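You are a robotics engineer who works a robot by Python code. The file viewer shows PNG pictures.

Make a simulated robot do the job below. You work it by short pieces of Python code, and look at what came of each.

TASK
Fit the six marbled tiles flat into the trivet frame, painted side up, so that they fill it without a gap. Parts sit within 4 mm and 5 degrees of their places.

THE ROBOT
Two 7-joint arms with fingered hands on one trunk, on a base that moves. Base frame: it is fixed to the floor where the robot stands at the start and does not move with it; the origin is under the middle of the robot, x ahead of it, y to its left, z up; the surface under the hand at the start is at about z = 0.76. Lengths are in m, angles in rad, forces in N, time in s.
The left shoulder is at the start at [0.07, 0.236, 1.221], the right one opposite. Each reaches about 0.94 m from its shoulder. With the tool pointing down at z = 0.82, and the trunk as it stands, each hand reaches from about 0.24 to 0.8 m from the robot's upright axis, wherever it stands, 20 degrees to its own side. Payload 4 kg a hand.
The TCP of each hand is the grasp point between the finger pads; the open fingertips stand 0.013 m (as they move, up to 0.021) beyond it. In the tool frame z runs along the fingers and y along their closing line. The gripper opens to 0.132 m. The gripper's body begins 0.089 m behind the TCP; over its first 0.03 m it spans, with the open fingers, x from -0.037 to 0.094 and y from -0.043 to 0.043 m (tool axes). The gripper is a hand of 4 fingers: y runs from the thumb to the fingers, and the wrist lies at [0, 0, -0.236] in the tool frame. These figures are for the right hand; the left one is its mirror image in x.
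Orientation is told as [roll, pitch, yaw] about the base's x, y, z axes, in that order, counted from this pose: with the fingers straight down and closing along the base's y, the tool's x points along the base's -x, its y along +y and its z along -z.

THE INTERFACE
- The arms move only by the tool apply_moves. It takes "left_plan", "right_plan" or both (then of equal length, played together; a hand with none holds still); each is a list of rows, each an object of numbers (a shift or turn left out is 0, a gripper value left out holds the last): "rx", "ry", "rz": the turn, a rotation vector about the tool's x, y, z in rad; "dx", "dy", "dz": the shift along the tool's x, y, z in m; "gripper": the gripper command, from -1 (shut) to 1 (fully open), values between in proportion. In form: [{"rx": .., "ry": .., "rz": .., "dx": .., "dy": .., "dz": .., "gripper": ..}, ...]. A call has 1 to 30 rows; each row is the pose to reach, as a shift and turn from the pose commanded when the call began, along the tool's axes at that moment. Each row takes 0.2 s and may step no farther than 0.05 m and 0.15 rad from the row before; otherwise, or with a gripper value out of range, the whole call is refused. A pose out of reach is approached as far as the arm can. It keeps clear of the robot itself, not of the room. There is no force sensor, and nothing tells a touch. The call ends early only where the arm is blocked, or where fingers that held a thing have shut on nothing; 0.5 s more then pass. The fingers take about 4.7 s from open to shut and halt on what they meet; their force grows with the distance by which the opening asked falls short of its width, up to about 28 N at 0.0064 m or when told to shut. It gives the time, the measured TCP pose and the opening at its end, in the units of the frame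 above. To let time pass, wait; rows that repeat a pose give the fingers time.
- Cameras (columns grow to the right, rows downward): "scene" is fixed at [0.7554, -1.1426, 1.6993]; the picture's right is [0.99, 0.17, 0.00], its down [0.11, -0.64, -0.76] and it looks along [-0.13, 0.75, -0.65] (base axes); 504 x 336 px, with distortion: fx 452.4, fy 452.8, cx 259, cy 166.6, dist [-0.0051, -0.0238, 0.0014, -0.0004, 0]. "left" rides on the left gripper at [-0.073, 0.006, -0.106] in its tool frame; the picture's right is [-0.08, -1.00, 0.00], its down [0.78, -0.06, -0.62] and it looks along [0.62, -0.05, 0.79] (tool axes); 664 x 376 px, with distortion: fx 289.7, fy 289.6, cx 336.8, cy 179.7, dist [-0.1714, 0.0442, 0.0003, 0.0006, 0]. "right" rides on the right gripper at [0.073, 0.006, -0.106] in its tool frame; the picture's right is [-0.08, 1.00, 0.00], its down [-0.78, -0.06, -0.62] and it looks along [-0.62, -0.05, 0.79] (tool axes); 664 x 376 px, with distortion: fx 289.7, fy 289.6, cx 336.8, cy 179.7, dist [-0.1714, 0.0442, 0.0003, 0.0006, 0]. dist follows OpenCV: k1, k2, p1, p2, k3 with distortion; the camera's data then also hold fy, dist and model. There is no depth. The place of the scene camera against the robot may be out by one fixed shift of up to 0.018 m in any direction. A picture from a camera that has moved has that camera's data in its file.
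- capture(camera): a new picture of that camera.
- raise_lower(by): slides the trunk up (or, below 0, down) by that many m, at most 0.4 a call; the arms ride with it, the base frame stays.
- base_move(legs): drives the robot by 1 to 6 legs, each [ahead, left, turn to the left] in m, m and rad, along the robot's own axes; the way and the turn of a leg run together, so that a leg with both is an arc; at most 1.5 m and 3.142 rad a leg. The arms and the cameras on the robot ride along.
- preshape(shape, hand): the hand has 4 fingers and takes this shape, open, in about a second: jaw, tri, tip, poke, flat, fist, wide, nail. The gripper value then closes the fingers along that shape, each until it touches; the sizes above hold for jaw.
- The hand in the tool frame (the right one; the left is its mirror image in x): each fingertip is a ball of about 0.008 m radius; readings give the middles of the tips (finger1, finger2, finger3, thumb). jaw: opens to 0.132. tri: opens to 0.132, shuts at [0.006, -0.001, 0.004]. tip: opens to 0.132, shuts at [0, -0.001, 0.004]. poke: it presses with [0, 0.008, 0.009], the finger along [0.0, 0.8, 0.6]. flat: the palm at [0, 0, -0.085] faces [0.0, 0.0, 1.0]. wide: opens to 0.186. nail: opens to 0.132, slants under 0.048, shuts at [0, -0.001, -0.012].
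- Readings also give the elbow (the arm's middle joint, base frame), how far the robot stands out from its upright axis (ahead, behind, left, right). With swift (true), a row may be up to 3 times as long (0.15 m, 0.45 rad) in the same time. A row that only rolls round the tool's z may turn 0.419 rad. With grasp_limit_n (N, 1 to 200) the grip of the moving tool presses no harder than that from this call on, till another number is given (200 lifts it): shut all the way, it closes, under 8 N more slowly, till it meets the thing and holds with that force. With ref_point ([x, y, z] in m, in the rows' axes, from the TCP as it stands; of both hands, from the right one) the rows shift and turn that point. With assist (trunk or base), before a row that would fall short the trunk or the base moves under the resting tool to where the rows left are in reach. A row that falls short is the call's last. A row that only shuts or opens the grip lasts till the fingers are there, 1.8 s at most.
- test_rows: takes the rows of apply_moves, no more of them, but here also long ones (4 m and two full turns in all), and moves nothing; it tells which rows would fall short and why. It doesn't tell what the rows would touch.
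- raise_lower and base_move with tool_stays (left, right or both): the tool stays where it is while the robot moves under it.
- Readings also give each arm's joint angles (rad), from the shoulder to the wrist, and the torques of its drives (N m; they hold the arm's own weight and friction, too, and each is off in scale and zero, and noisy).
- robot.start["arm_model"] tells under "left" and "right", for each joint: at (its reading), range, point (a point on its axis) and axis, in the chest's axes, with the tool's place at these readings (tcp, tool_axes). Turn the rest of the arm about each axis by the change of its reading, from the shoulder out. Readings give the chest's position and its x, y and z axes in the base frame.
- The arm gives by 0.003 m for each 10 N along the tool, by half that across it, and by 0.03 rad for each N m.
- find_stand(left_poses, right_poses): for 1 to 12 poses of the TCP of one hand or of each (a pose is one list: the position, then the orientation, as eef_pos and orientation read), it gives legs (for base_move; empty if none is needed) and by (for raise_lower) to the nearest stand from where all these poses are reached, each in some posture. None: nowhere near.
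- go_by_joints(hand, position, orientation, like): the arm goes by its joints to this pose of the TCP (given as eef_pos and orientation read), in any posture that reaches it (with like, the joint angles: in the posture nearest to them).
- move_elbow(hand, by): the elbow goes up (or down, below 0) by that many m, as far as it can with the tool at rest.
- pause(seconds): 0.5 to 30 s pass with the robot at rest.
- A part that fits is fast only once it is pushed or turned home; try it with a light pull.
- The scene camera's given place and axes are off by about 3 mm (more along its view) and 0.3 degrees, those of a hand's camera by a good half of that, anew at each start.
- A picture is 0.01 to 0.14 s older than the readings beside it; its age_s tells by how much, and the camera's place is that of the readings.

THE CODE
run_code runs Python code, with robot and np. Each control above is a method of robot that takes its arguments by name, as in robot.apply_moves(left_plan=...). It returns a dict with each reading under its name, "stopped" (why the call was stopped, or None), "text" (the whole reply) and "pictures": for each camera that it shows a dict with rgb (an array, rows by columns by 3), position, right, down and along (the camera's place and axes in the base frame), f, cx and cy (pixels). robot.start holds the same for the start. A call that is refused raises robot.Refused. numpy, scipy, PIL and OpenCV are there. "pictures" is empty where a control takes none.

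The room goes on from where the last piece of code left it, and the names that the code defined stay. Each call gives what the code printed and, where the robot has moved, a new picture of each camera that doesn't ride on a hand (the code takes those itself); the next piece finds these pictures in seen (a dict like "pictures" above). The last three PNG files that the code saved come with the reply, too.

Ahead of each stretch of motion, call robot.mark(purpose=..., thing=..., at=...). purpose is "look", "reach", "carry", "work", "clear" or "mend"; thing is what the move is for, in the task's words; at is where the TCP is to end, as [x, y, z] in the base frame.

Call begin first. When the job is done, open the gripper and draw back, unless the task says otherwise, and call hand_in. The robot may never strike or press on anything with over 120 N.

Request:
begin()

```text
The code runs in /workdir/runs/start0.
t: 0.0
left_eef_pos: [0.4021, 0.0819, 1.1003]
left_orientation: [-0.001, -0.001, 0.002]
left_grip_width: 0.1318
left_shape: jaw
left_fingertips: [[-0.023, 0.0736, 0.0051], [-0.0002, 0.0745, 0.0055], [0.0229, 0.0742, 0.005], [-0.0004, -0.0763, 0.0039]]
left_joint angles: [2.297, 0.468, -1.758, 2.117, -1.354, 0.627, -1.484]
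left_joint torques: [14.51, -0.11, 5.79, -7.47, 0.21, 0.04, 0.21]
left_elbow: [0.3149, 0.3668, 1.4303]
right_eef_pos: [0.4585, -0.3119, 1.0766]
right_orientation: [0.001, 0.001, 0.0]
right_grip_width: 0.1319
right_shape: jaw
right_fingertips: [[0.023, 0.0748, 0.0051], [0.0001, 0.0741, 0.0047], [-0.0233, 0.0744, 0.0052], [0.0012, -0.0756, 0.0035]]
right_joint angles: [-0.452, 2.367, 0.606, 2.051, -1.199, 0.604, 1.018]
right_joint torques: [11.62, 7.57, 6.56, -3.67, 0.02, 0.01, -0.06]
right_elbow: [0.2087, -0.4638, 1.444]
trunk travel left (down, up): [-0.701, 0.239]
robot x, y, heading: [0.0009, -0.0015, 0.0]
stands out: [0.511, 0.288, 0.431, 0.55]
chest position: [0.0042, -0.0017, 1.221]
chest axes: [[1.0, 0.0, -0.003], [0.0, 1.0, 0.0007], [0.003, -0.0007, 1.0]]
at 0 s; pictures: scene
```

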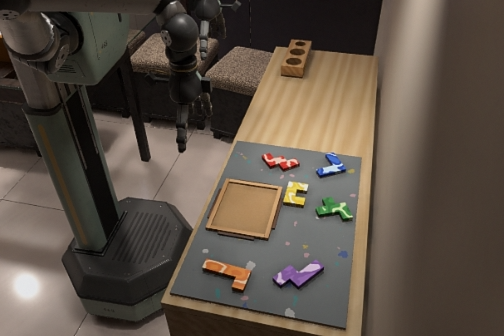

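```python
from PIL import Image
import cv2
print(robot.start.keys())
print(robot.start['arm_model'])
P={}
for c in ['scene','left','right']:
    r=robot.capture(camera=c)
    p=r['pictures'][c]; P[c]=p
    print({k:v for k,v in p.items() if k!='rgb'})
im=Image.fromarray(P['scene']['rgb']).crop((160,130,380,336)).resize((1320,1236),Image.LANCZOS); im.save('s.png')
Image.fromarray(P['left']['rgb']).resize((1328,752),Image.LANCZOS).save('l.png')
Image.fromarray(P['right']['rgb']).resize((1328,752),Image.LANCZOS).save('r.png')
```

```text
dict_keys(['stopped', 'text', 't', 'left_eef_pos', 'left_orientation', 'left_grip_width', 'left_shape', 'left_fingertips', 'left_joint angles', 'left_joint torques', 'left_elbow', 'right_eef_pos', 'right_orientation', 'right_grip_width', 'right_shape', 'right_fingertips', 'right_joint angles', 'right_joint torques', 'right_elbow', 'trunk travel left (down, up)', 'robot x, y, heading', 'stands out', 'chest position', 'chest axes', 'pictures', 'arm_model'])
{'left': {'at': [2.29703, 0.46792, -1.75667, 2.11743, -1.3535, 0.62588, -1.48301], 'range': [[-1.15192, 2.96706], [-0.40143, 2.56563], [-2.56563, 2.56563], [0.03491, 2.51327], [-1.46608, 1.46608], [-2.00713, 2.00713], [-3.00197, 3.00197]], 'point': [[0.0663, 0.1632, 0.0004], [0.0663, 0.2364, 0.0003], [0.1357, 0.2834, 0.0622], [0.3117, 0.3657, 0.2117], [0.3487, 0.0878, 0.1815], [0.3948, 0.0838, 0.1182], [0.3951, 0.0838, 0.0632]], 'axis': [[0.0, -1.0, 0.0007], [-0.6663, 0.0005, 0.7456], [-0.6655, -0.4515, -0.5944], [0.5927, 0.1644, -0.7885], [-0.8044, 0.0703, -0.59], [0.0871, 0.9962, -0.0001], [-0.0052, 0.0006, 1.0]], 'slides': [False, False, False, False, False, False, False], 'tcp': [0.396, 0.0836, -0.1182], 'tool_axes': [[-1.0, -0.0006, -0.0052], [-0.0006, 1.0, -0.0006], [0.0052, -0.0006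, -1.0]]}, 'right': {'at': [-0.45256, 2.36719, 0.60563, 2.05024, -1.19904, 0.60441, 1.01753], 'range': [[-1.15192, 2.96706], [-0.40143, 2.56563], [-2.56563, 2.56563], [0.03491, 2.51327], [-1.46608, 1.46608], [-2.00713, 2.00713], [-3.00197, 3.00197]], 'point': [[0.0663, -0.1614, 0.0006], [0.0663, -0.2346, 0.0006], [0.0987, -0.3074, 0.0678], [0.2029, -0.4646, 0.2245], [0.4117, -0.2867, 0.1595], [0.45, -0.3102, 0.0951], [0.4502, -0.3103, 0.0401]], 'axis': [[0.0, -1.0, 0.0007], [-0.9007, 0.0003, 0.4345], [0.3106, -0.6988, 0.6444], [-0.263, 0.5883, 0.7647], [0.6969, -0.4323, 0.5722], [0.5261, 0.8504, 0.0017], [0.0049, -0.0011, -1.0]], 'slides': [False, False, False, False, False, False, False], 'tcp': [0.4511, -0.3105, -0.1412], 'tool_axes': [[-1.0, 0.0008, -0.0049], [0.0008, 1.0, -0.0011], [0.0049, -0.0011, -1.0]]}}
{'position': array([ 0.7554, -1.1426,  1.6993]), 'right': array([0.9858, 0.1678, 0.    ]), 'down': array([ 0.1086, -0.6381, -0.7623]), 'along': array([-0.1279,  0.7514, -0.6473]), 'f': 452.4, 'cx': 259.0, 'cy': 166.6, 'fy': 452.8, 'dist': array([-0.0051, -0.0238,  0.0014, -0.0004,  0.    ]), 'model': 'radial', 'age_s': 0.064}
{'position': array([0.4767, 0.0875, 1.2059]), 'right': array([ 0.078 , -0.9969, -0.0018]), 'down': array([-0.7851, -0.0626,  0.6161]), 'along': array([-0.6143, -0.0466, -0.7877]), 'f': 289.7, 'cx': 336.8, 'cy': 179.7, 'fy': 289.6, 'dist': array([-0.1714,  0.0442,  0.0003,  0.0006,  0.    ]), 'model': 'radial', 'age_s': 0.038}
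{'position': array([ 0.3836, -0.3065,  1.182 ]), 'right': array([ 7.74e-02,  9.97e-01, -1.00e-04]), 'down': array([ 0.7859, -0.061 ,  0.6154]), 'along': array([ 0.6135, -0.0477, -0.7882]), 'f': 289.7, 'cx': 336.8, 'cy': 179.7, 'fy': 289.6, 'dist': array([-0.1714,  0.0442,  0.0003,  0.0006,  0.    ]), 'model': 'radial', 'age_s': 0.021}
at 0 s; pictures: s.png, l.png, r.png
```

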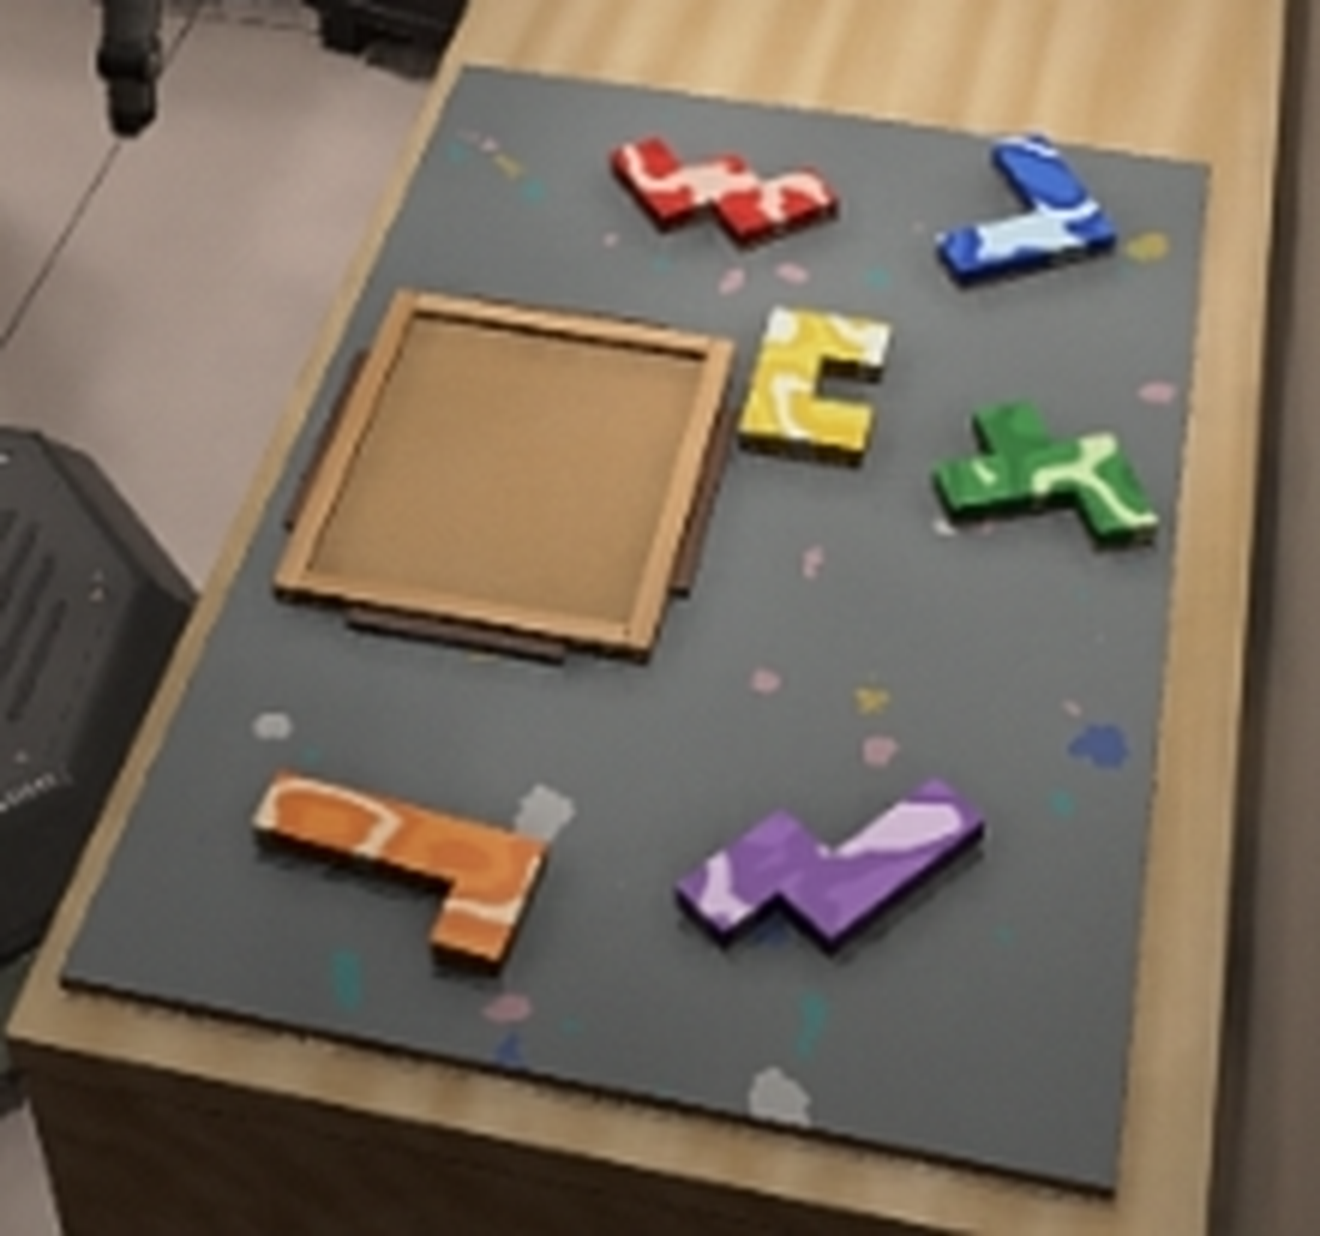

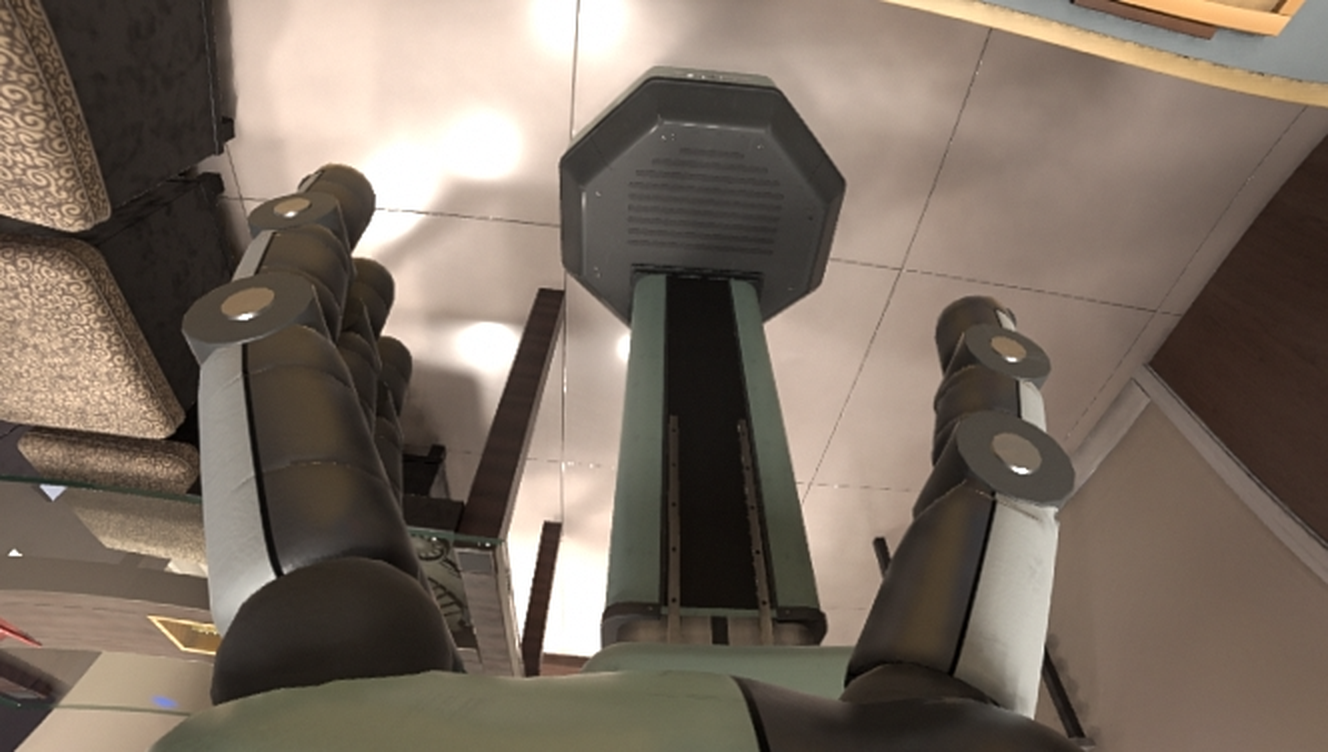

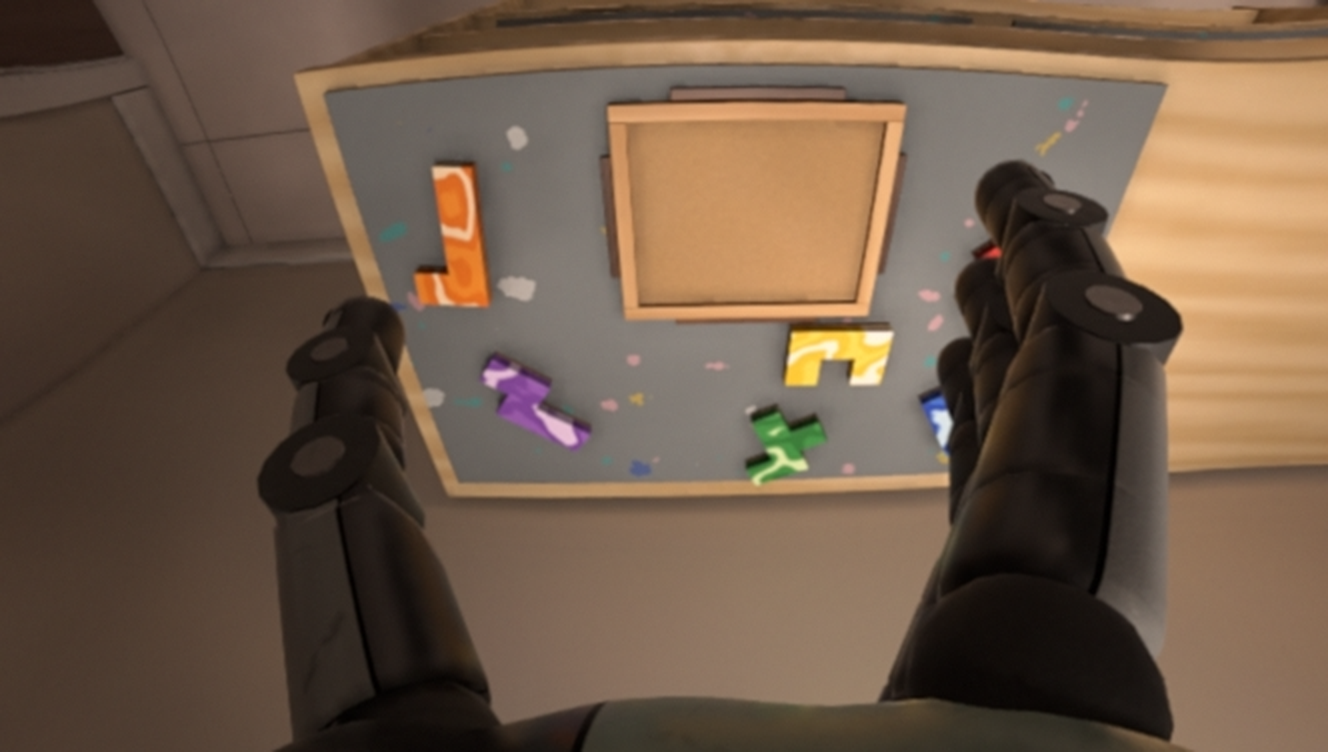

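```python
def camR(p): 
    R=np.array([p['right'],p['down'],p['along']],float)
    u,s,vt=np.linalg.svd(R); return u@vt
def Kmat(p): return np.array([[p['f'],0,p['cx']],[0,p['fy'],p['cy']],[0,0,1.]])
def proj(p,X):
    X=np.asarray(X,float); sh=X.shape[:-1]
    Y=(X.reshape(-1,3)-p['position'])@camR(p).T
    x=Y[:,0]/Y[:,2]; y=Y[:,1]/Y[:,2]; k1,k2,p1,p2,k3=p['dist']
    r2=x*x+y*y; d=1+k1*r2+k2*r2**2+k3*r2**3
    xd=x*d+2*p1*x*y+p2*(r2+2*x*x); yd=y*d+p1*(r2+2*y*y)+2*p2*x*y
    uv=np.stack([p['f']*xd+p['cx'],p['fy']*yd+p['cy']],-1)
    uv[Y[:,2]<=0.005]=-1e4
    return uv.reshape(sh+(2,))
def ray(p,uv):
    uv=np.asarray(uv,float).reshape(-1,1,2)
    n=cv2.undistortPointsIter(uv,Kmat(p),np.array(p['dist'],float),None,None,(3,100,1e-10)).reshape(-1,2)
    d=np.c_[n,np.ones(len(n))]@camR(p)
    return d/np.linalg.norm(d,axis=1)[:,None]
def back(p,uv,z):
    d=ray(p,uv); t=(z-p['position'][2])/d[:,2]
    return p['position']+d*t[:,None]
def tri(ps,uvs):
    A=np.zeros((3,3));b=np.zeros(3); ds=[]
    for p,uv in zip(ps,uvs):
        d=ray(p,uv)[0]; M=np.eye(3)-np.outer(d,d); A+=M; b+=M@p['position']; ds.append(M)
    X=np.linalg.solve(A,b)
    return X,[np.linalg.norm(M@(X-p['position'])) for M,p in zip(ds,ps)]
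def ortho(p,z,x0,x1,y0,y1,res=0.0005,grid=0.05):
    # picture: right=+x, up=+y
    xs=np.arange(x0,x1,res); ys=np.arange(y1,y0,-res)
    XX,YY=np.meshgrid(xs,ys)
    uv=proj(p,np.stack([XX,YY,np.full_like(XX,z)],-1)).astype(np.float32)
    o=cv2.remap(p['rgb'],uv[...,0],uv[...,1],cv2.INTER_CUBIC)
    if grid:
        o=o.copy(); ov=o.copy()
        for gx in np.arange(np.ceil(x0/grid)*grid,x1,grid):
            c=int(round((gx-x0)/res)); cv2.line(ov,(c,0),(c,o.shape[0]),(255,255,255),1); cv2.putText(o,'%.2f'%gx,(c+2,12),0,0.4,(255,255,0),1); cv2.putText(ov,'%.2f'%gx,(c+2,12),0,0.4,(255,255,0),1)
        for gy in np.arange(np.ceil(y0/grid)*grid,y1,grid):
            c=int(round((y1-gy)/res)); cv2.line(ov,(0,c),(o.shape[1],c),(255,255,255),1); cv2.putText(o,'%.2f'%gy,(2,c-2),0,0.4,(255,255,0),1); cv2.putText(ov,'%.2f'%gy,(2,c-2),0,0.4,(255,255,0),1)
        o=cv2.addWeighted(o,0.7,ov,0.3,0)
    return o
def save(a,n): Image.fromarray(a).save(n)
P0=dict(P)
# correspondences (scene crop 6x from (160,130); right 2x)
def sc(u,v): return ((u+.5)/6-.5+160,(v+.5)/6-.5+130)
def rc(u,v): return ((u+.5)/2-.5,(v+.5)/2-.5)
pairs={'mat near-right':((63,980),(327,92)),'mat far-right':((1113,1187),(459,482)),'mat near-left':((464,66),(1166,86)),
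'frame nr':((277,583),(609,104)),'frame fr':((648,648),(624,319)),'frame fl':((735,342),(868,316)),'frame nl':((400,290),(906,105)),
'L1':((253,820),(432,166)),'L2':((547,843),(490,306)),'spot':((271,725),(517,137)),'spot2':((765,681),(633,360)),'spot3':((1100,745),(640,468)),'spot4':((1157,392),(848,468)),'spot5':((791,272),(935,323))}
for k,(a,b) in pairs.items():
    X,e=tri([P['scene'],P['right']],[sc(*a),rc(*b)]); print(k,X.round(4),np.round(e,4))
save(ortho(P['scene'],0.775,0.38,0.92,-0.7,0.08,0.0007),'os.png')
save(ortho(P['right'],0.775,0.38,0.92,-0.7,0.08,0.0007),'or.png')
```

```text
mat near-right [ 0.4417 -0.5594  0.7719] [0.0005 0.0005]
mat far-right [ 0.8541 -0.5824  0.7748] [0.0006 0.0006]
mat near-left [0.4762 0.0465 0.7769] [0.0021 0.0021]
frame nr [ 0.4748 -0.3559  0.7881] [0.0015 0.0015]
frame fr [ 0.6451 -0.3671  0.7895] [0.0014 0.0014]
frame fl [ 0.6574 -0.1655  0.7887] [0.0013 0.0013]
frame nl [ 0.4862 -0.1576  0.7903] [0.0018 0.0018]
L1 [ 0.5008 -0.4865  0.7928] [0.0002 0.0002]
L2 [ 0.6214 -0.4755  0.7901] [0. 0.]
spot [ 0.4915 -0.4256  0.7779] [0.0002 0.0002]
spot2 [ 0.6971 -0.3667  0.7774] [0.0013 0.0013]
spot3 [ 0.8426 -0.377   0.7759] [0.0018 0.0018]
spot4 [ 0.8636 -0.1549  0.7758] [0.0029 0.0029]
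spot5 [ 0.6773 -0.0986  0.7779] [0.0026 0.0026]
at 0 s; pictures: os.png, or.png
```

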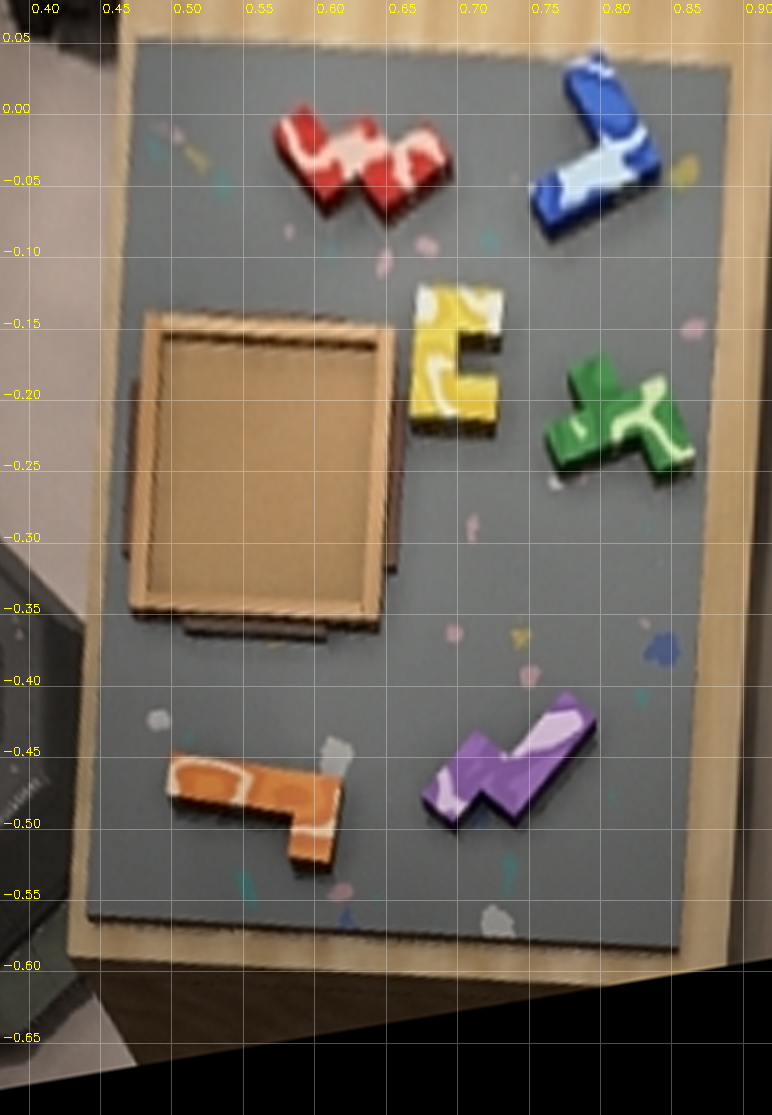

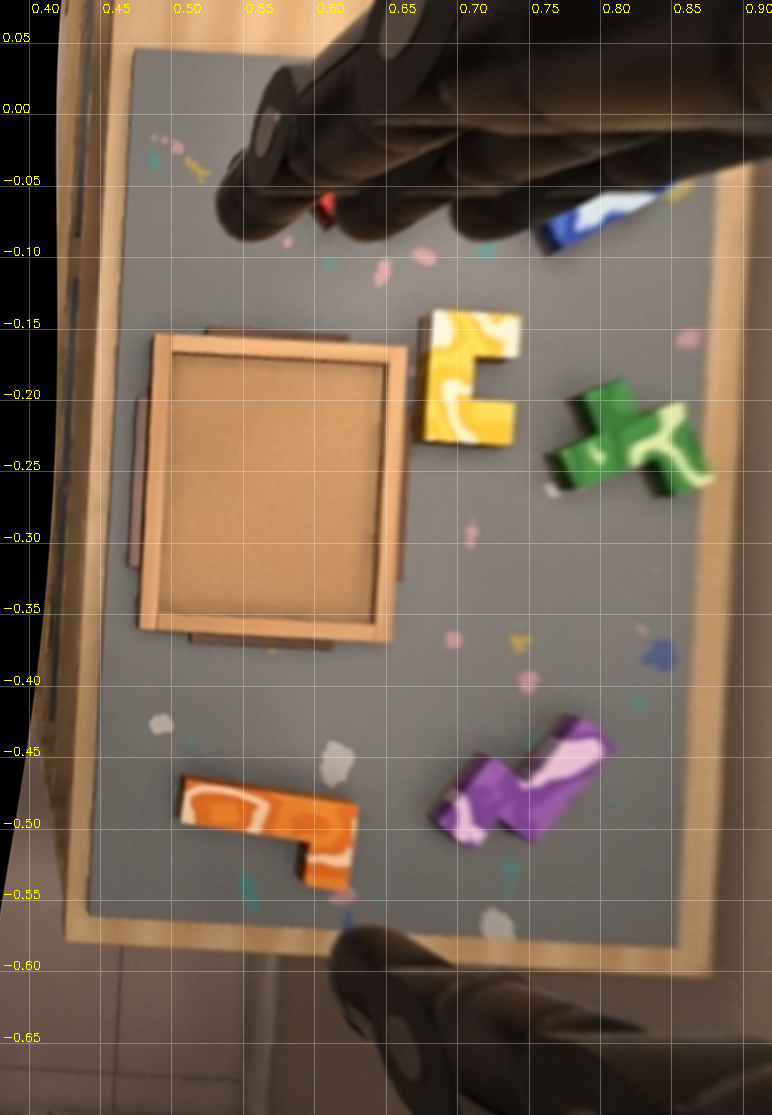

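```python
SH={'L':[(0,0),(1,0),(2,0),(3,0),(3,-1)],
'N':[(0,0),(1,0),(2,0),(0,1),(-1,1)],
'U':[(0,-1),(0,0),(0,1),(1,-1),(1,1)],
'F':[(-1,0),(0,0),(1,0),(0,1),(1,-1)],
'V':[(0,0),(-1,0),(-2,0),(0,1),(0,2)],
'W':[(-1,1),(-1,0),(0,0),(0,-1),(1,-1)]}
def rot(c,k):
    x,y=c
    for _ in range(k%4): x,y=-y,x
    return x,y
sols=[]
def solve(free,left,acc):
    if not left: sols.append(dict(acc)); return
    c=min(free)
    for n in left:
        for k in range(4):
            cs=[rot(q,k) for q in SH[n]]; m=min(cs); o=(c[0]-m[0],c[1]-m[1])
            S={(a+o[0],b+o[1]) for a,b in cs}
            if S<=free: solve(free-S,[l for l in left if l!=n],acc+[(n,(k,o,S))])
solve({(i,j) for i in range(5) for j in range(6)},list(SH),[])
for s in sols:
    print({n:v[:2] for n,v in s.items()})
    for j in range(5,-1,-1): print(' '.join(next(n for n in s if (i,j) in s[n][2]) for i in range(5)))
Image.fromarray(P['right']['rgb']).crop((290,30,470,250)).resize((1080,1320),Image.BICUBIC).save('r.png')
Image.fromarray(P['scene']['rgb']).crop((200,170,320,250)).resize((1440,960),Image.BICUBIC).save('s.png')
```

```text
{'U': (0, (0, 1)), 'V': (2, (0, 5)), 'N': (0, (2, 0)), 'W': (0, (2, 3)), 'F': (1, (3, 4)), 'L': (3, (4, 4))}
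V V V F F
V W F F L
V W W F L
U U W W L
U N N L L
U U N N N
{'F': (3, (1, 1)), 'L': (1, (0, 1)), 'N': (2, (2, 5)), 'W': (2, (2, 2)), 'V': (0, (4, 0)), 'U': (2, (4, 4))}
N N N U U
L L N N U
L W W U U
L F W W V
L F F W V
F F V V V
at 0 s; pictures: r.png, s.png
```

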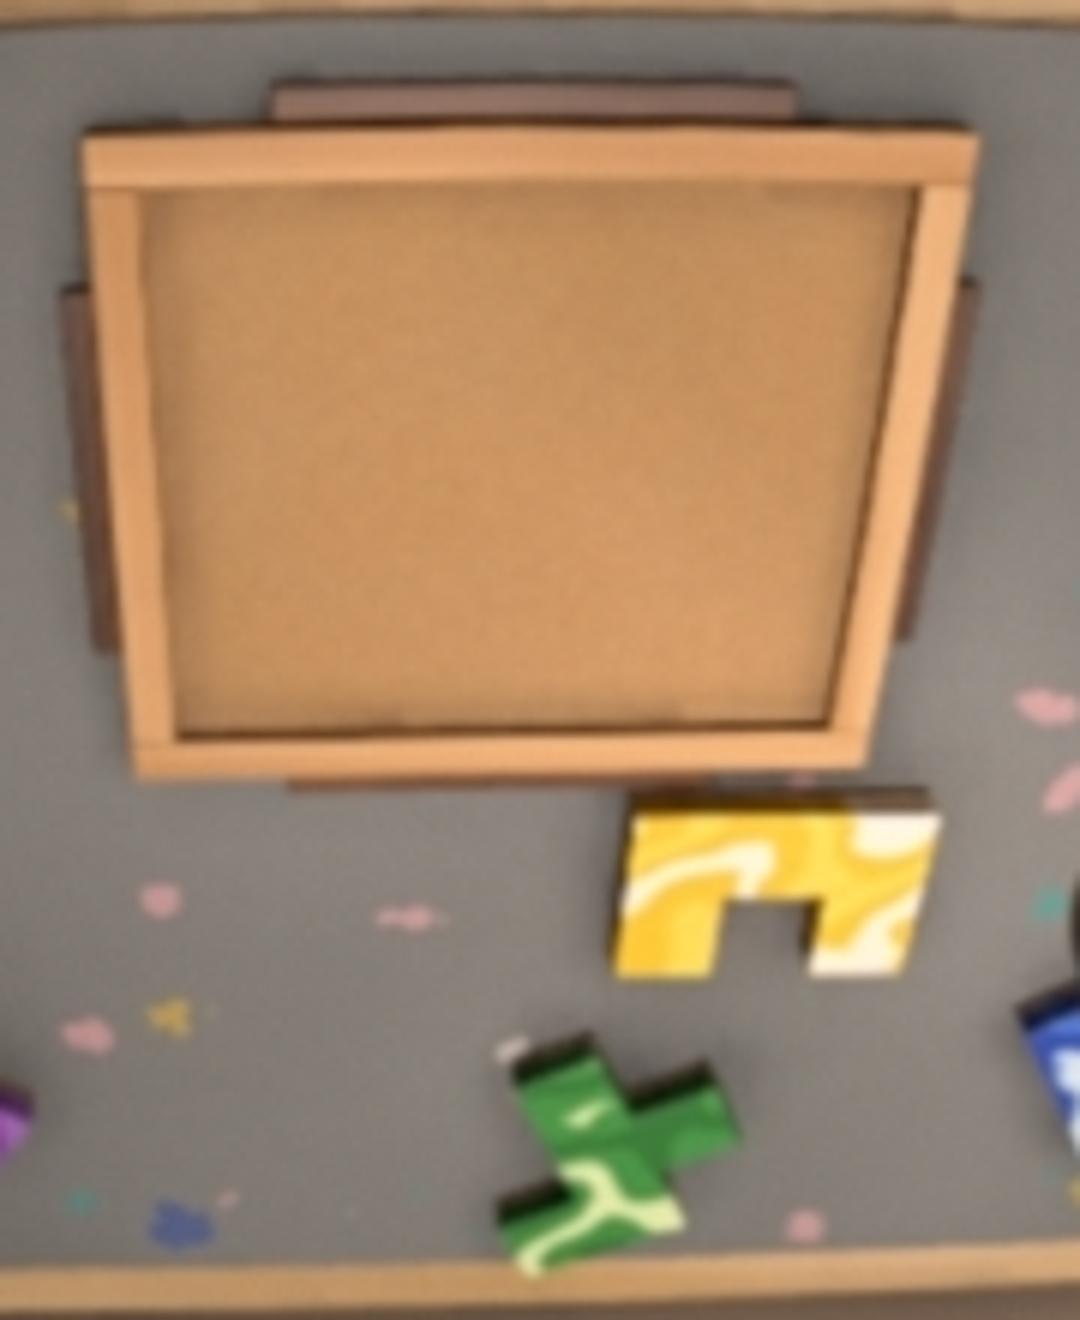

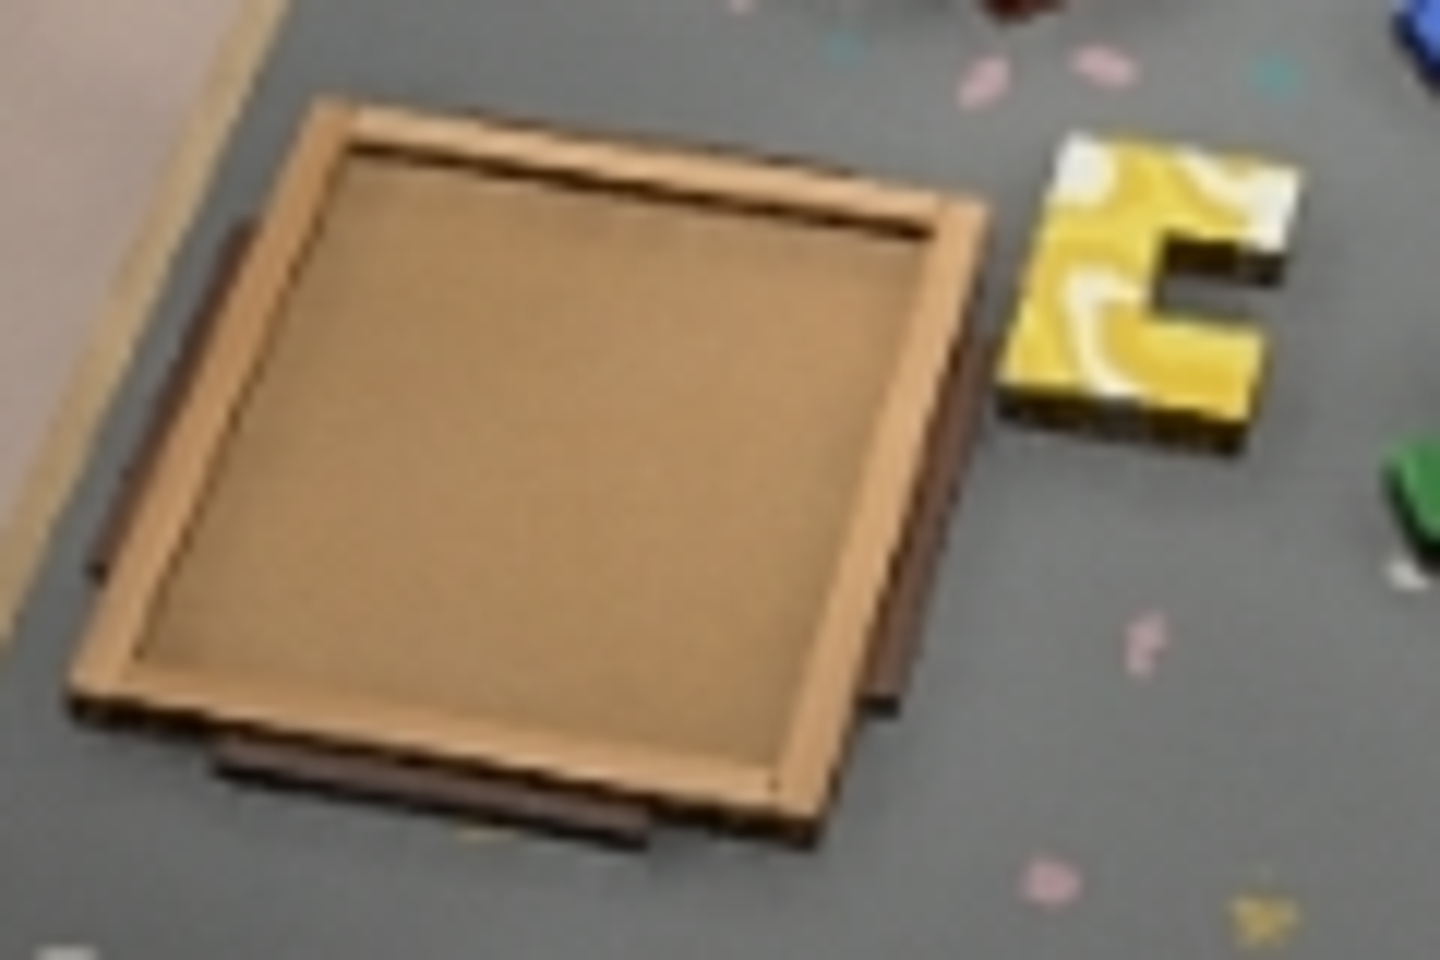

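```python
from scipy.spatial.transform import Rotation as Rot
from scipy.optimize import least_squares
R0=np.diag([-1.,1,-1])
def Rori(o): return Rot.from_euler('xyz',o).as_matrix()@R0
def R2(a): return np.array([[np.cos(a),-np.sin(a)],[np.sin(a),np.cos(a)]])
for z in (0.0,0.1,0.2,0.3): print(z,back(P['left'],[rc(655,68),rc(768,73),rc(560,160),rc(846,182)],z).round(3).tolist())
print('cab floor',back(P['right'],[rc(430,28),rc(1000,0)],0.0))
C=0.03
T0={'U':(0.685,-0.183,-2),'N':(0.735,-0.485,48),'L':(0.517,-0.474,-9),'W':(0.632,-0.04,38),'V':(0.822,-0.045,28),'F':(0.805,-0.228,22)}
G={'U':((0.4,0),0),'N':((0.25,0.5),0),'L':((1.8,0),0),'W':((-0.5,-0.05),-90),'V':((-1,0.25),-90),'F':((0,0),-90)}
A=sols[0]; FR=np.array([0.566,-0.262]); FA=np.radians(-3.3)
poses=[]
for n in 'UNLWVF':
    x,y,a=T0[n]; g,ga=G[n]; k,o,_=A[n]
    pk=np.array([x,y])+R2(np.radians(a))@np.array(g)*C
    pl=FR+R2(FA)@((np.array(o)+np.array(rot(g,k))-[2,2.5])*C)
    ya=np.radians(a+ga); yb=ya+((FA+k*np.pi/2-np.radians(a)+np.pi)%(2*np.pi)-np.pi)
    print(n,pk.round(3),np.degrees(ya).round(),pl.round(3),np.degrees(yb).round())
    poses+= [[*pk,0.78,0,0,ya],[*pl,0.785,0,0,yb]]
    r=robot.find_stand(right_poses=[[float(v) for v in q] for q in poses[-2:]]); print(r['text'])
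r=robot.find_stand(right_poses=[[float(v) for v in q] for q in poses]); print(r)
Image.fromarray(P['scene']['rgb']).resize((1512,1008),Image.BICUBIC).save('s.png')
```

```text
0.0 [[0.257, 0.11, 0.0], [0.267, -0.112, 0.0], [0.056, 0.3, 0.0], [0.058, -0.32, 0.0]]
0.1 [[0.275, 0.108, 0.1], [0.284, -0.096, 0.1], [0.09, 0.283, 0.1], [0.093, -0.286, 0.1]]
0.2 [[0.293, 0.106, 0.2], [0.302, -0.079, 0.2], [0.125, 0.265, 0.2], [0.128, -0.252, 0.2]]
0.3 [[0.312, 0.105, 0.3], [0.319, -0.062, 0.3], [0.16, 0.247, 0.3], [0.162, -0.218, 0.3]]
cab floor [[ 0.46723453 -0.77997382  0.        ]
 [ 0.48872326  0.30355195  0.        ]]
U [ 0.697 -0.183] -2.0 [ 0.515 -0.304] -3.0
legs: [[0.075, 0.0, 0.0]]
by: -0.1
N [ 0.729 -0.469] 48.0 [ 0.57  -0.322] -3.0
legs: [[0.15, -0.075, 0.0]]
by: 0.0
L [ 0.57  -0.482] -9.0 [ 0.625 -0.274] -93.0
legs: []
by: -0.1
W [ 0.621 -0.05 ] -52.0 [ 0.552 -0.248] -93.0
legs: [[0.075, 0.0, 0.0]]
by: 0.0
V [ 0.792 -0.052] -62.0 [ 0.54  -0.193] 87.0
legs: [[0.15, 0.075, 0.0], [0.0, 0.0, 0.262]]
by: 0.0
F [ 0.805 -0.228] -68.0 [ 0.599 -0.219] -3.0
legs: [[0.15, 0.0, 0.0], [0.0, 0.0, 0.262]]
by: 0.0
{'stopped': None, 'text': 'legs: [[0.15, 0.0, 0.0], [0.0, 0.0, 0.262]]\nby: 0.0', 'legs': [[0.15, 0.0, 0.0], [0.0, 0.0, 0.262]], 'by': 0.0, 'pictures': {}}
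at 0 s; pictures: scene, s.png
```

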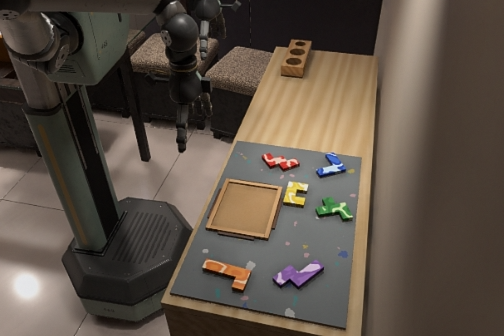

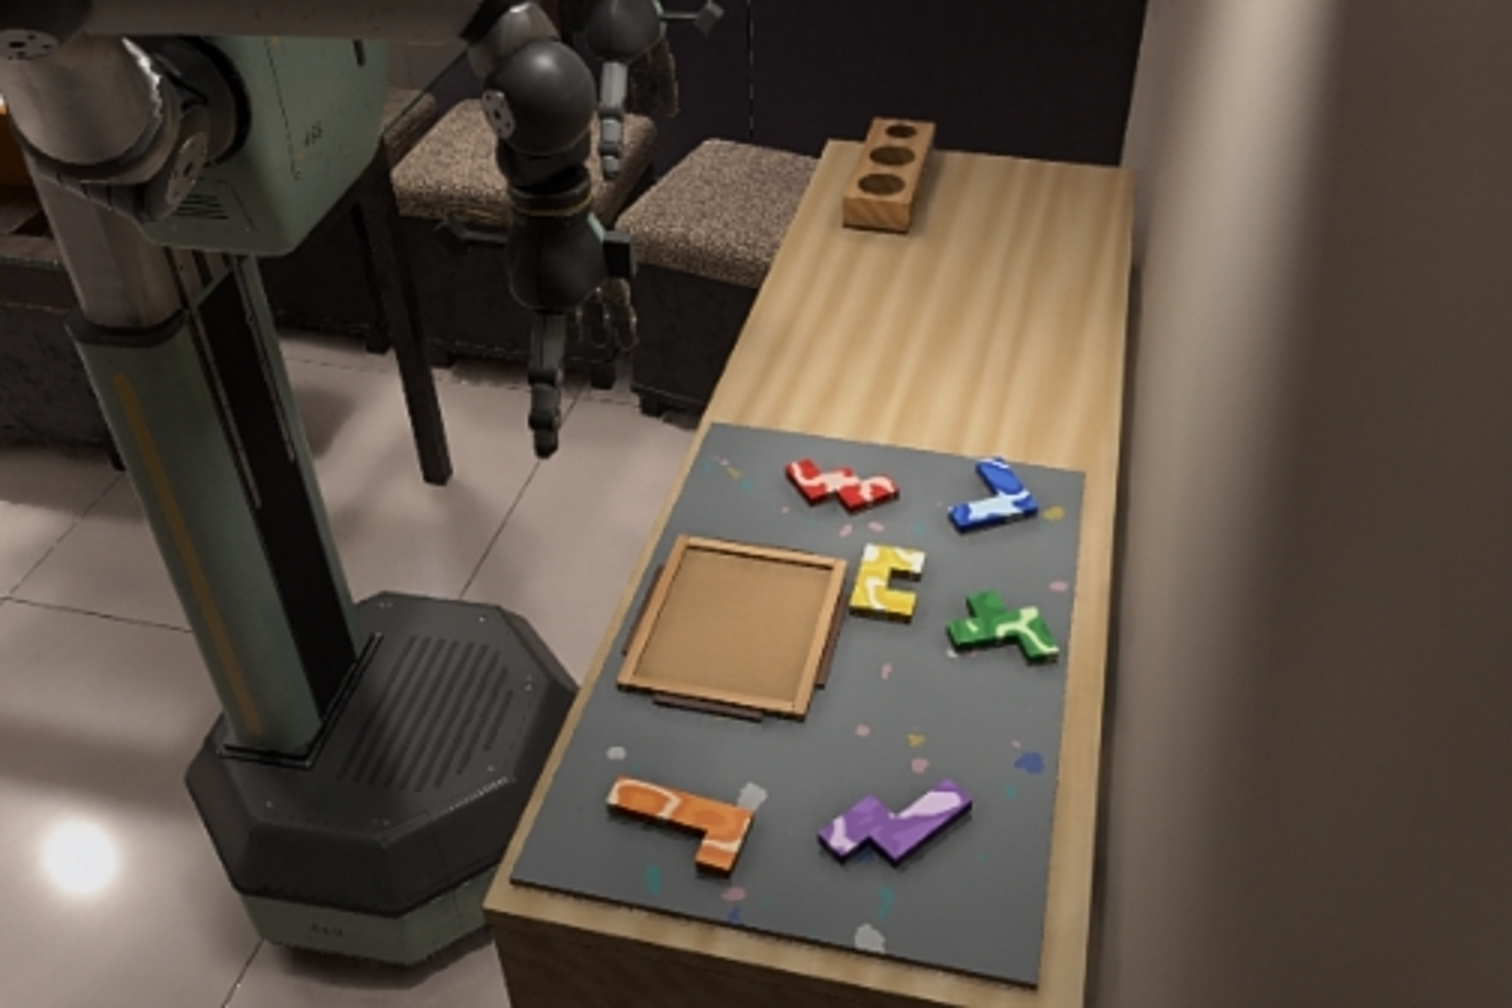

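```python
AM=robot.start['arm_model']
def fk(q,hand='right',pts=False):
    m=AM[hand]; R=np.eye(3); t=np.zeros(3); js=[]
    for i in range(7):
        a=np.array(m['axis'][i]); a/=np.linalg.norm(a); p=np.array(m['point'][i])
        js.append(R@p+t)
        Ri=Rot.from_rotvec(a*(q[i]-m['at'][i])).as_matrix(); ti=p-Ri@p
        t=R@ti+t; R=R@Ri
    out=(R@np.array(m['tcp'])+t, R@np.array(m['tool_axes']).T)
    return out+(js,) if pts else out
rng_=np.array(AM['right']['range'])
def ik(pos,Rt,chest,head,q0,marg=0.08):
    Rc=Rot.from_euler('z',head).as_matrix()
    p=Rc.T@(np.array(pos)-chest); R=Rc.T@Rt
    q0=np.clip(q0,rng_[:,0]+marg+1e-3,rng_[:,1]-marg-1e-3)
    def f(q):
        a,b=fk(q); return np.r_[(a-p)*10,Rot.from_matrix(b@R.T).as_rotvec()*2,0.003*(q-q0)]
    s=least_squares(f,q0,bounds=(rng_[:,0]+marg,rng_[:,1]-marg),max_nfev=60)
    return s.x,np.linalg.norm(s.fun[:3])/10,np.linalg.norm(s.fun[3:6])/2
q0=np.array(AM['right']['at'])
pp=np.array(AM['right']['point']); print(np.linalg.norm(np.diff(pp,axis=0),axis=1))
for dx,dy,hd,dz in [(0.1,0,0,-0.1),(0.1,0,0.26,-0.1),(0.1,-0.03,0.35,-0.08),(0.08,0,0.4,-0.1)]:
    print(dx,dy,hd,dz)
    for i in [2,8,10,1,5,9]:
        ps=poses[i]; qq=q0.copy(); qq[6]-=ps[5]
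        q,e,er=ik(ps[:3],Rori(ps[3:]),np.array([dx+0.004,dy,1.221+dz]),hd,qq)
        print('  ',i,q.round(2),round(e,4),round(er,3))
```

```text
[0.0732     0.10423742 0.24520271 0.28190575 0.07852707 0.05500045]
0.1 0 0 -0.1
   2 [-1.07  2.49  0.34  1.28 -0.69  0.58 -0.17] 0.0108 0.068
   8 [-1.07  2.49  0.79  1.82 -0.52  0.13  2.27] 0.1262 0.515
   10 [-1.07  2.49  0.67  1.6  -0.63  0.26  2.17] 0.0691 0.347
   1 [-0.85  2.29  0.51  2.21 -0.94  0.11  1.2 ] 0.0 0.0
   5 [-1.06  2.49  0.7   1.82 -0.96  0.27  2.69] 0.0 0.0
   9 [-1.07  2.49  0.84  2.15 -1.    0.11 -0.13] 0.0041 0.027
0.1 0 0.26 -0.1
   2 [-0.87  2.14  0.19  1.34 -0.89  0.51 -0.32] 0.0 0.0
   8 [-1.07  2.49  0.69  1.66 -0.72  0.26  2.36] 0.0489 0.267
   10 [-1.07  2.49  0.48  1.41 -0.79  0.48  2.2 ] 0.0108 0.069
   1 [-0.27  1.96 -0.08  2.37 -1.05  0.02  1.15] 0.0 0.0
   5 [-0.76  2.13  0.38  2.02 -1.    0.17  2.7 ] 0.0 0.0
   9 [-0.82  2.23  0.5   2.34 -0.97  0.04 -0.05] 0.0 0.0
0.1 -0.03 0.35 -0.08
   2 [-0.76  2.01  0.12  1.43 -0.93  0.4  -0.3 ] 0.0 0.0
   8 [-1.07  2.49  0.62  1.66 -0.68  0.26  2.43] 0.0439 0.232
   10 [-1.07  2.49  0.38  1.42 -0.72  0.49  2.29] 0.0043 0.026
   1 [-0.22  1.97 -0.24  2.42 -0.97 -0.07  1.23] 0.0 0.0
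   5 [-0.74  2.05  0.33  2.08 -1.    0.09  2.76] 0.0 0.0
   9 [-0.86  2.2   0.47  2.37 -0.95 -0.04  0.03] 0.0 0.0
0.08 0 0.4 -0.1
   2 [-0.66  1.98  0.    1.31 -0.96  0.48 -0.4 ] 0.0 0.0
   8 [-1.07  2.49  0.6   1.53 -0.79  0.37  2.35] 0.0231 0.14
   10 [-1.07  2.39  0.42  1.31 -0.87  0.54  2.12] 0.0 0.0
   1 [-0.    2.13 -0.56  2.38 -0.81  0.05  1.12] 0.0 0.0
   5 [-0.5   1.91  0.17  2.03 -1.13  0.12  2.62] 0.0 0.0
   9 [-0.63  2.01  0.33  2.36 -1.08  0.01 -0.11] 0.0 0.0
at 0 s; pictures: none, as the robot has not moved
```

```python
qB=np.array([2.2,0.5,-2.2,1.6,-1.1,0.5,1.0])
for dx,dy,hd,dz in [(0.1,0,0,-0.05),(0.1,0,0,-0.1),(0.11,0,0.2,-0.05),(0.1,0,0.4,-0.05),(0.1,0,0.55,-0.05),(0.1,0.04,0.5,-0.05),(0.1,0.0,0.5,0)]:
    print(dx,dy,hd,dz)
    for i in [2,8,10,6,1,5,9]:
        ps=poses[i]; out=[]
        for qs in (q0,qB):
            qq=qs.copy(); qq[6]-=ps[5]
            q,e,er=ik(ps[:3],Rori(ps[3:]),np.array([dx+0.004,dy,1.221+dz]),hd,qq)
            out+=[q.round(2),round(e,4)]
        print('  ',i,*out)
```

```text
0.1 0 0 -0.05
   2 [-1.07  2.49  0.21  1.38 -0.47  0.48 -0.04] 0.0261 [ 1.77  0.65 -2.49  0.99 -0.95  0.55 -0.39] 0.0
   8 [-1.07  2.49  0.69  1.85 -0.43  0.09  2.26] 0.1513 [ 1.59 -0.22 -2.49  0.51 -1.02  0.78  2.03] 0.0
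   10 [-1.07  2.49  0.56  1.65 -0.5   0.21  2.2 ] 0.0913 [ 1.66  0.14 -2.45  0.73 -0.97  0.68  1.95] 0.0
   6 [-1.07  2.49  0.72  2.1  -0.55  0.03  2.24] 0.0929 [ 1.8   0.19 -2.17  1.62 -1.    0.2   2.33] 0.0
   1 [-0.99  2.33  0.49  2.15 -0.84  0.02  1.18] 0.0 [ 2.03  0.93 -2.45  2.14 -1.01 -0.02  1.14] 0.0
   5 [-1.07  2.49  0.56  1.85 -0.76  0.19  2.71] 0.0112 [ 1.93  0.67 -2.38  1.76 -0.95  0.18  2.66] 0.0
   9 [-1.07  2.49  0.66  2.15 -0.78  0.02 -0.19] 0.0171 [ 1.93  0.6  -2.31  2.08 -0.97  0.02 -0.14] 0.0
0.1 0 0 -0.1
   2 [-1.07  2.49  0.34  1.28 -0.69  0.58 -0.17] 0.0108 [ 1.88  0.66 -2.49  1.03 -1.04  0.56 -0.43] 0.0
   8 [-1.07  2.49  0.79  1.82 -0.52  0.13  2.27] 0.1262 [ 1.73 -0.18 -2.47  0.67 -1.01  0.8   2.09] 0.0
   10 [-1.07  2.49  0.67  1.6  -0.63  0.26  2.17] 0.0691 [ 1.77  0.16 -2.46  0.81 -1.01  0.72  1.96] 0.0
   6 [-1.07  2.49  0.85  2.08 -0.69  0.09  2.28] 0.0709 [ 1.9   0.21 -2.13  1.67 -1.05  0.27  2.35] 0.0
   1 [-0.85  2.29  0.51  2.21 -0.94  0.11  1.2 ] 0.0 [ 2.17  0.95 -2.44  2.2  -1.09  0.08  1.17] 0.0
   5 [-1.06  2.49  0.7   1.82 -0.96  0.27  2.69] 0.0 [ 2.04  0.69 -2.36  1.81 -1.03  0.24  2.67] 0.0
   9 [-1.07  2.49  0.84  2.15 -1.    0.11 -0.13] 0.0041 [ 2.04  0.63 -2.27  2.13 -1.03  0.12 -0.12] 0.0
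0.11 0 0.2 -0.05
   2 [-1.06  2.23  0.23  1.31 -0.72  0.51 -0.22] 0.0 [ 1.92  1.05 -2.49  1.24 -1.04  0.35 -0.44] 0.0
   8 [-1.07  2.49  0.6   1.76 -0.53  0.17  2.36] 0.0826 [ 1.74  0.24 -2.32  1.09 -0.99  0.46  2.21] 0.0
   10 [-1.07  2.49  0.41  1.54 -0.58  0.34  2.28] 0.0346 [ 1.8   0.55 -2.42  1.17 -0.95  0.45  2.06] 0.0
   6 [-1.07  2.49  0.67  2.08 -0.68  0.05  2.39] 0.0428 [ 1.85  0.46 -2.23  1.86 -0.99  0.1   2.45] 0.0
   1 [-0.71  1.96  0.22  2.3  -0.98 -0.11  1.14] 0.0 [ 2.13  1.37 -2.49  2.29 -1.22 -0.15  1.1 ] 0.0
   5 [-0.97  2.23  0.44  1.97 -0.87  0.11  2.72] 0.0 [ 2.05  1.02 -2.48  1.96 -1.03  0.05  2.67] 0.0
   9 [-1.02  2.35  0.54  2.27 -0.86 -0.06 -0.06] 0.0 [ 2.    0.9  -2.41  2.26 -1.02 -0.09 -0.09] 0.0
0.1 0 0.4 -0.05
   2 [-0.73  1.91  0.03  1.35 -0.9   0.39 -0.38] 0.0 [ 2.08  1.41 -2.49  1.27 -1.2   0.19 -0.58] 0.0
   8 [-1.07  2.49  0.47  1.64 -0.62  0.28  2.43] 0.0338 [ 1.81  0.56 -2.34  1.31 -0.99  0.35  2.25] 0.0
   10 [-1.07  2.49  0.16  1.41 -0.52  0.53  2.35] 0.0001 [ 1.89  0.88 -2.47  1.33 -0.99  0.35  2.05] 0.0
   6 [-1.07  2.49  0.58  2.04 -0.79  0.08  2.53] 0.0053 [ 1.92  0.73 -2.34  2.   -0.99  0.03  2.49] 0.0
   1 [-0.18  2.08 -0.57  2.37 -0.68 -0.11  1.1 ] 0.0 [ 1.68  1.78 -1.96  2.34 -1.39 -0.21  1.  ] 0.0
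   5 [-0.63  1.88  0.17  2.05 -1.03  0.01  2.63] 0.0 [ 2.14  1.44 -2.45  2.02 -1.26 -0.07  2.57] 0.0
   9 [-0.8   2.05  0.29  2.36 -0.94 -0.14 -0.11] 0.0 [ 2.1   1.28 -2.49  2.35 -1.17 -0.17 -0.14] 0.0
0.1 0 0.55 -0.05
   2 [-0.17  1.91 -0.7   1.43 -0.73  0.44 -0.33] 0.0 [ 1.91  1.71 -2.1   1.27 -1.37  0.01 -0.72] 0.0
   8 [-1.07  2.49  0.34  1.56 -0.65  0.4   2.48] 0.0034 [ 1.89  0.81 -2.41  1.47 -0.99  0.28  2.28] 0.0
   10 [-0.98  2.1   0.32  1.47 -0.87  0.35  2.11] 0.0 [ 2.    1.16 -2.49  1.43 -1.08  0.24  1.99] 0.0
   6 [-1.03  2.28  0.53  2.13 -0.88  0.01  2.54] 0.0 [ 2.    0.96 -2.43  2.12 -1.02 -0.03  2.5 ] 0.0
   1 [ 0.03  2.18 -1.02  2.41 -0.48 -0.12  1.02] 0.0 [ 1.62  2.06 -1.9   2.38 -1.39 -0.22  0.91] 0.0
   5 [-0.16  2.04 -0.56  2.14 -0.73  0.05  2.66] 0.0 [ 1.74  1.75 -1.97  2.08 -1.39 -0.14  2.5 ] 0.0
   9 [-0.14  1.79 -0.34  2.43 -1.08 -0.2  -0.18] 0.0 [ 1.88  1.64 -2.18  2.42 -1.39 -0.24 -0.2 ] 0.0
0.1 0.04 0.5 -0.05
   2 [-0.28  1.82 -0.48  1.27 -0.88  0.44 -0.5 ] 0.0 [ 2.    1.62 -2.26  1.13 -1.33  0.09 -0.81] 0.0
   8 [-1.07  2.49  0.32  1.54 -0.64  0.41  2.42] 0.003 [ 1.89  0.81 -2.42  1.46 -0.99  0.29  2.22] 0.0
   10 [-1.01  2.13  0.31  1.42 -0.84  0.39  2.05] 0.0 [ 1.97  1.13 -2.49  1.37 -1.07  0.27  1.91] 0.0
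   6 [-1.    2.24  0.5   2.13 -0.88  0.    2.44] 0.0 [ 2.02  1.   -2.45  2.12 -1.03 -0.04  2.41] 0.0
   1 [ 0.04  2.19 -1.04  2.34 -0.47 -0.06  0.92] 0.0 [ 1.62  2.07 -1.88  2.3  -1.39 -0.2   0.78] 0.0
   5 [-0.15  2.03 -0.57  2.07 -0.73  0.09  2.57] 0.0 [ 1.75  1.75 -1.97  2.01 -1.39 -0.12  2.39] 0.0
   9 [-0.18  1.94 -0.43  2.4  -0.88 -0.15 -0.29] 0.0 [ 1.76  1.7  -2.04  2.38 -1.39 -0.22 -0.34] 0.0
0.1 0.0 0.5 0
   2 [-0.21  1.51 -0.15  1.21 -1.22  0.06 -0.69] 0.0 [ 1.98  1.56 -2.45  1.24 -1.12  0.15 -0.62] 0.0
   8 [-1.07  2.49  0.26  1.65 -0.44  0.26  2.52] 0.0357 [ 1.74  0.7  -2.38  1.35 -0.91  0.27  2.27] 0.0
   10 [-1.07  2.42 -0.04  1.49 -0.3   0.43  2.45] 0.0074 [ 1.82  1.02 -2.49  1.34 -0.91  0.28  2.04] 0.0
   6 [-1.07  2.49  0.34  2.06 -0.57 -0.01  2.55] 0.0081 [ 1.84  0.84 -2.41  2.   -0.92 -0.08  2.46] 0.0
   1 [-0.32  2.08 -0.76  2.32 -0.41 -0.21  1.04] 0.0 [ 1.71  1.94 -2.16  2.28 -1.25 -0.33  0.86] 0.0
   5 [-0.49  1.9  -0.23  2.04 -0.78 -0.04  2.62] 0.0 [ 1.96  1.61 -2.37  2.   -1.2  -0.18  2.48] 0.0
   9 [-0.84  1.86  0.18  2.32 -0.92 -0.29 -0.21] 0.0 [ 1.94  1.45 -2.49  2.31 -1.12 -0.32 -0.25] 0.0
at 0 s; pictures: none, as the robot has not moved
```

```python
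print('left obstacles',back(P['left'],[rc(562,292),rc(234,138),rc(222,176),rc(445,450),rc(558,523),rc(232,10)],0.0).round(3).tolist())
def score(dx,dy,hd,dz,marg=0.1,verbose=False):
    tot=[]
    for i in [2,8,10,6,1,7,9]:
      for h in (0,0.07):
        ps=poses[i]; qq=np.array([-0.7,2.1,0.3,1.8,-0.9,0.3,1.0]); qq[6]-=ps[5]
        q,e,er=ik([ps[0],ps[1],ps[2]+h],Rori(ps[3:]),np.array([dx+0.004,dy,1.221+dz]),hd,qq,marg)
        tot.append(e+er*0.2)
        if verbose: print(i,h,q.round(2),round(e,4))
    return np.round(tot,3)
for st in [(0.1,0.1,0.45,-0.07),(0.1,0.06,0.55,-0.07),(0.1,0.12,0.5,-0.05),(0.1,0.1,0.55,0),(0.1,0.1,0.65,0),(0.09,0.05,0.7,0)]:
    print(st,score(*st))
```

```text
left obstacles [[-0.276, 0.305, 0.0], [0.09, 1.053, 0.0], [-0.001, 1.118, 0.0], [-0.877, 0.702, 0.0], [-1.215, 0.363, 0.0], [0.353, 0.968, 0.0]]
(0.1, 0.1, 0.45, -0.07) [0. 0. 0. 0. 0. 0. 0. 0. 0. 0. 0. 0. 0. 0.]
(0.1, 0.06, 0.55, -0.07) [0.    0.    0.    0.    0.    0.    0.    0.    0.    0.    0.    0.
 0.001 0.022]
(0.1, 0.12, 0.5, -0.05) [0. 0. 0. 0. 0. 0. 0. 0. 0. 0. 0. 0. 0. 0.]
(0.1, 0.1, 0.55, 0) [0.    0.    0.014 0.    0.    0.    0.    0.    0.    0.    0.    0.
 0.    0.   ]
(0.1, 0.1, 0.65, 0) [0. 0. 0. 0. 0. 0. 0. 0. 0. 0. 0. 0. 0. 0.]
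(0.09, 0.05, 0.7, 0) [0.    0.    0.    0.    0.    0.    0.    0.    0.    0.    0.    0.
 0.    0.005]
at 0 s; pictures: none, as the robot has not moved
```

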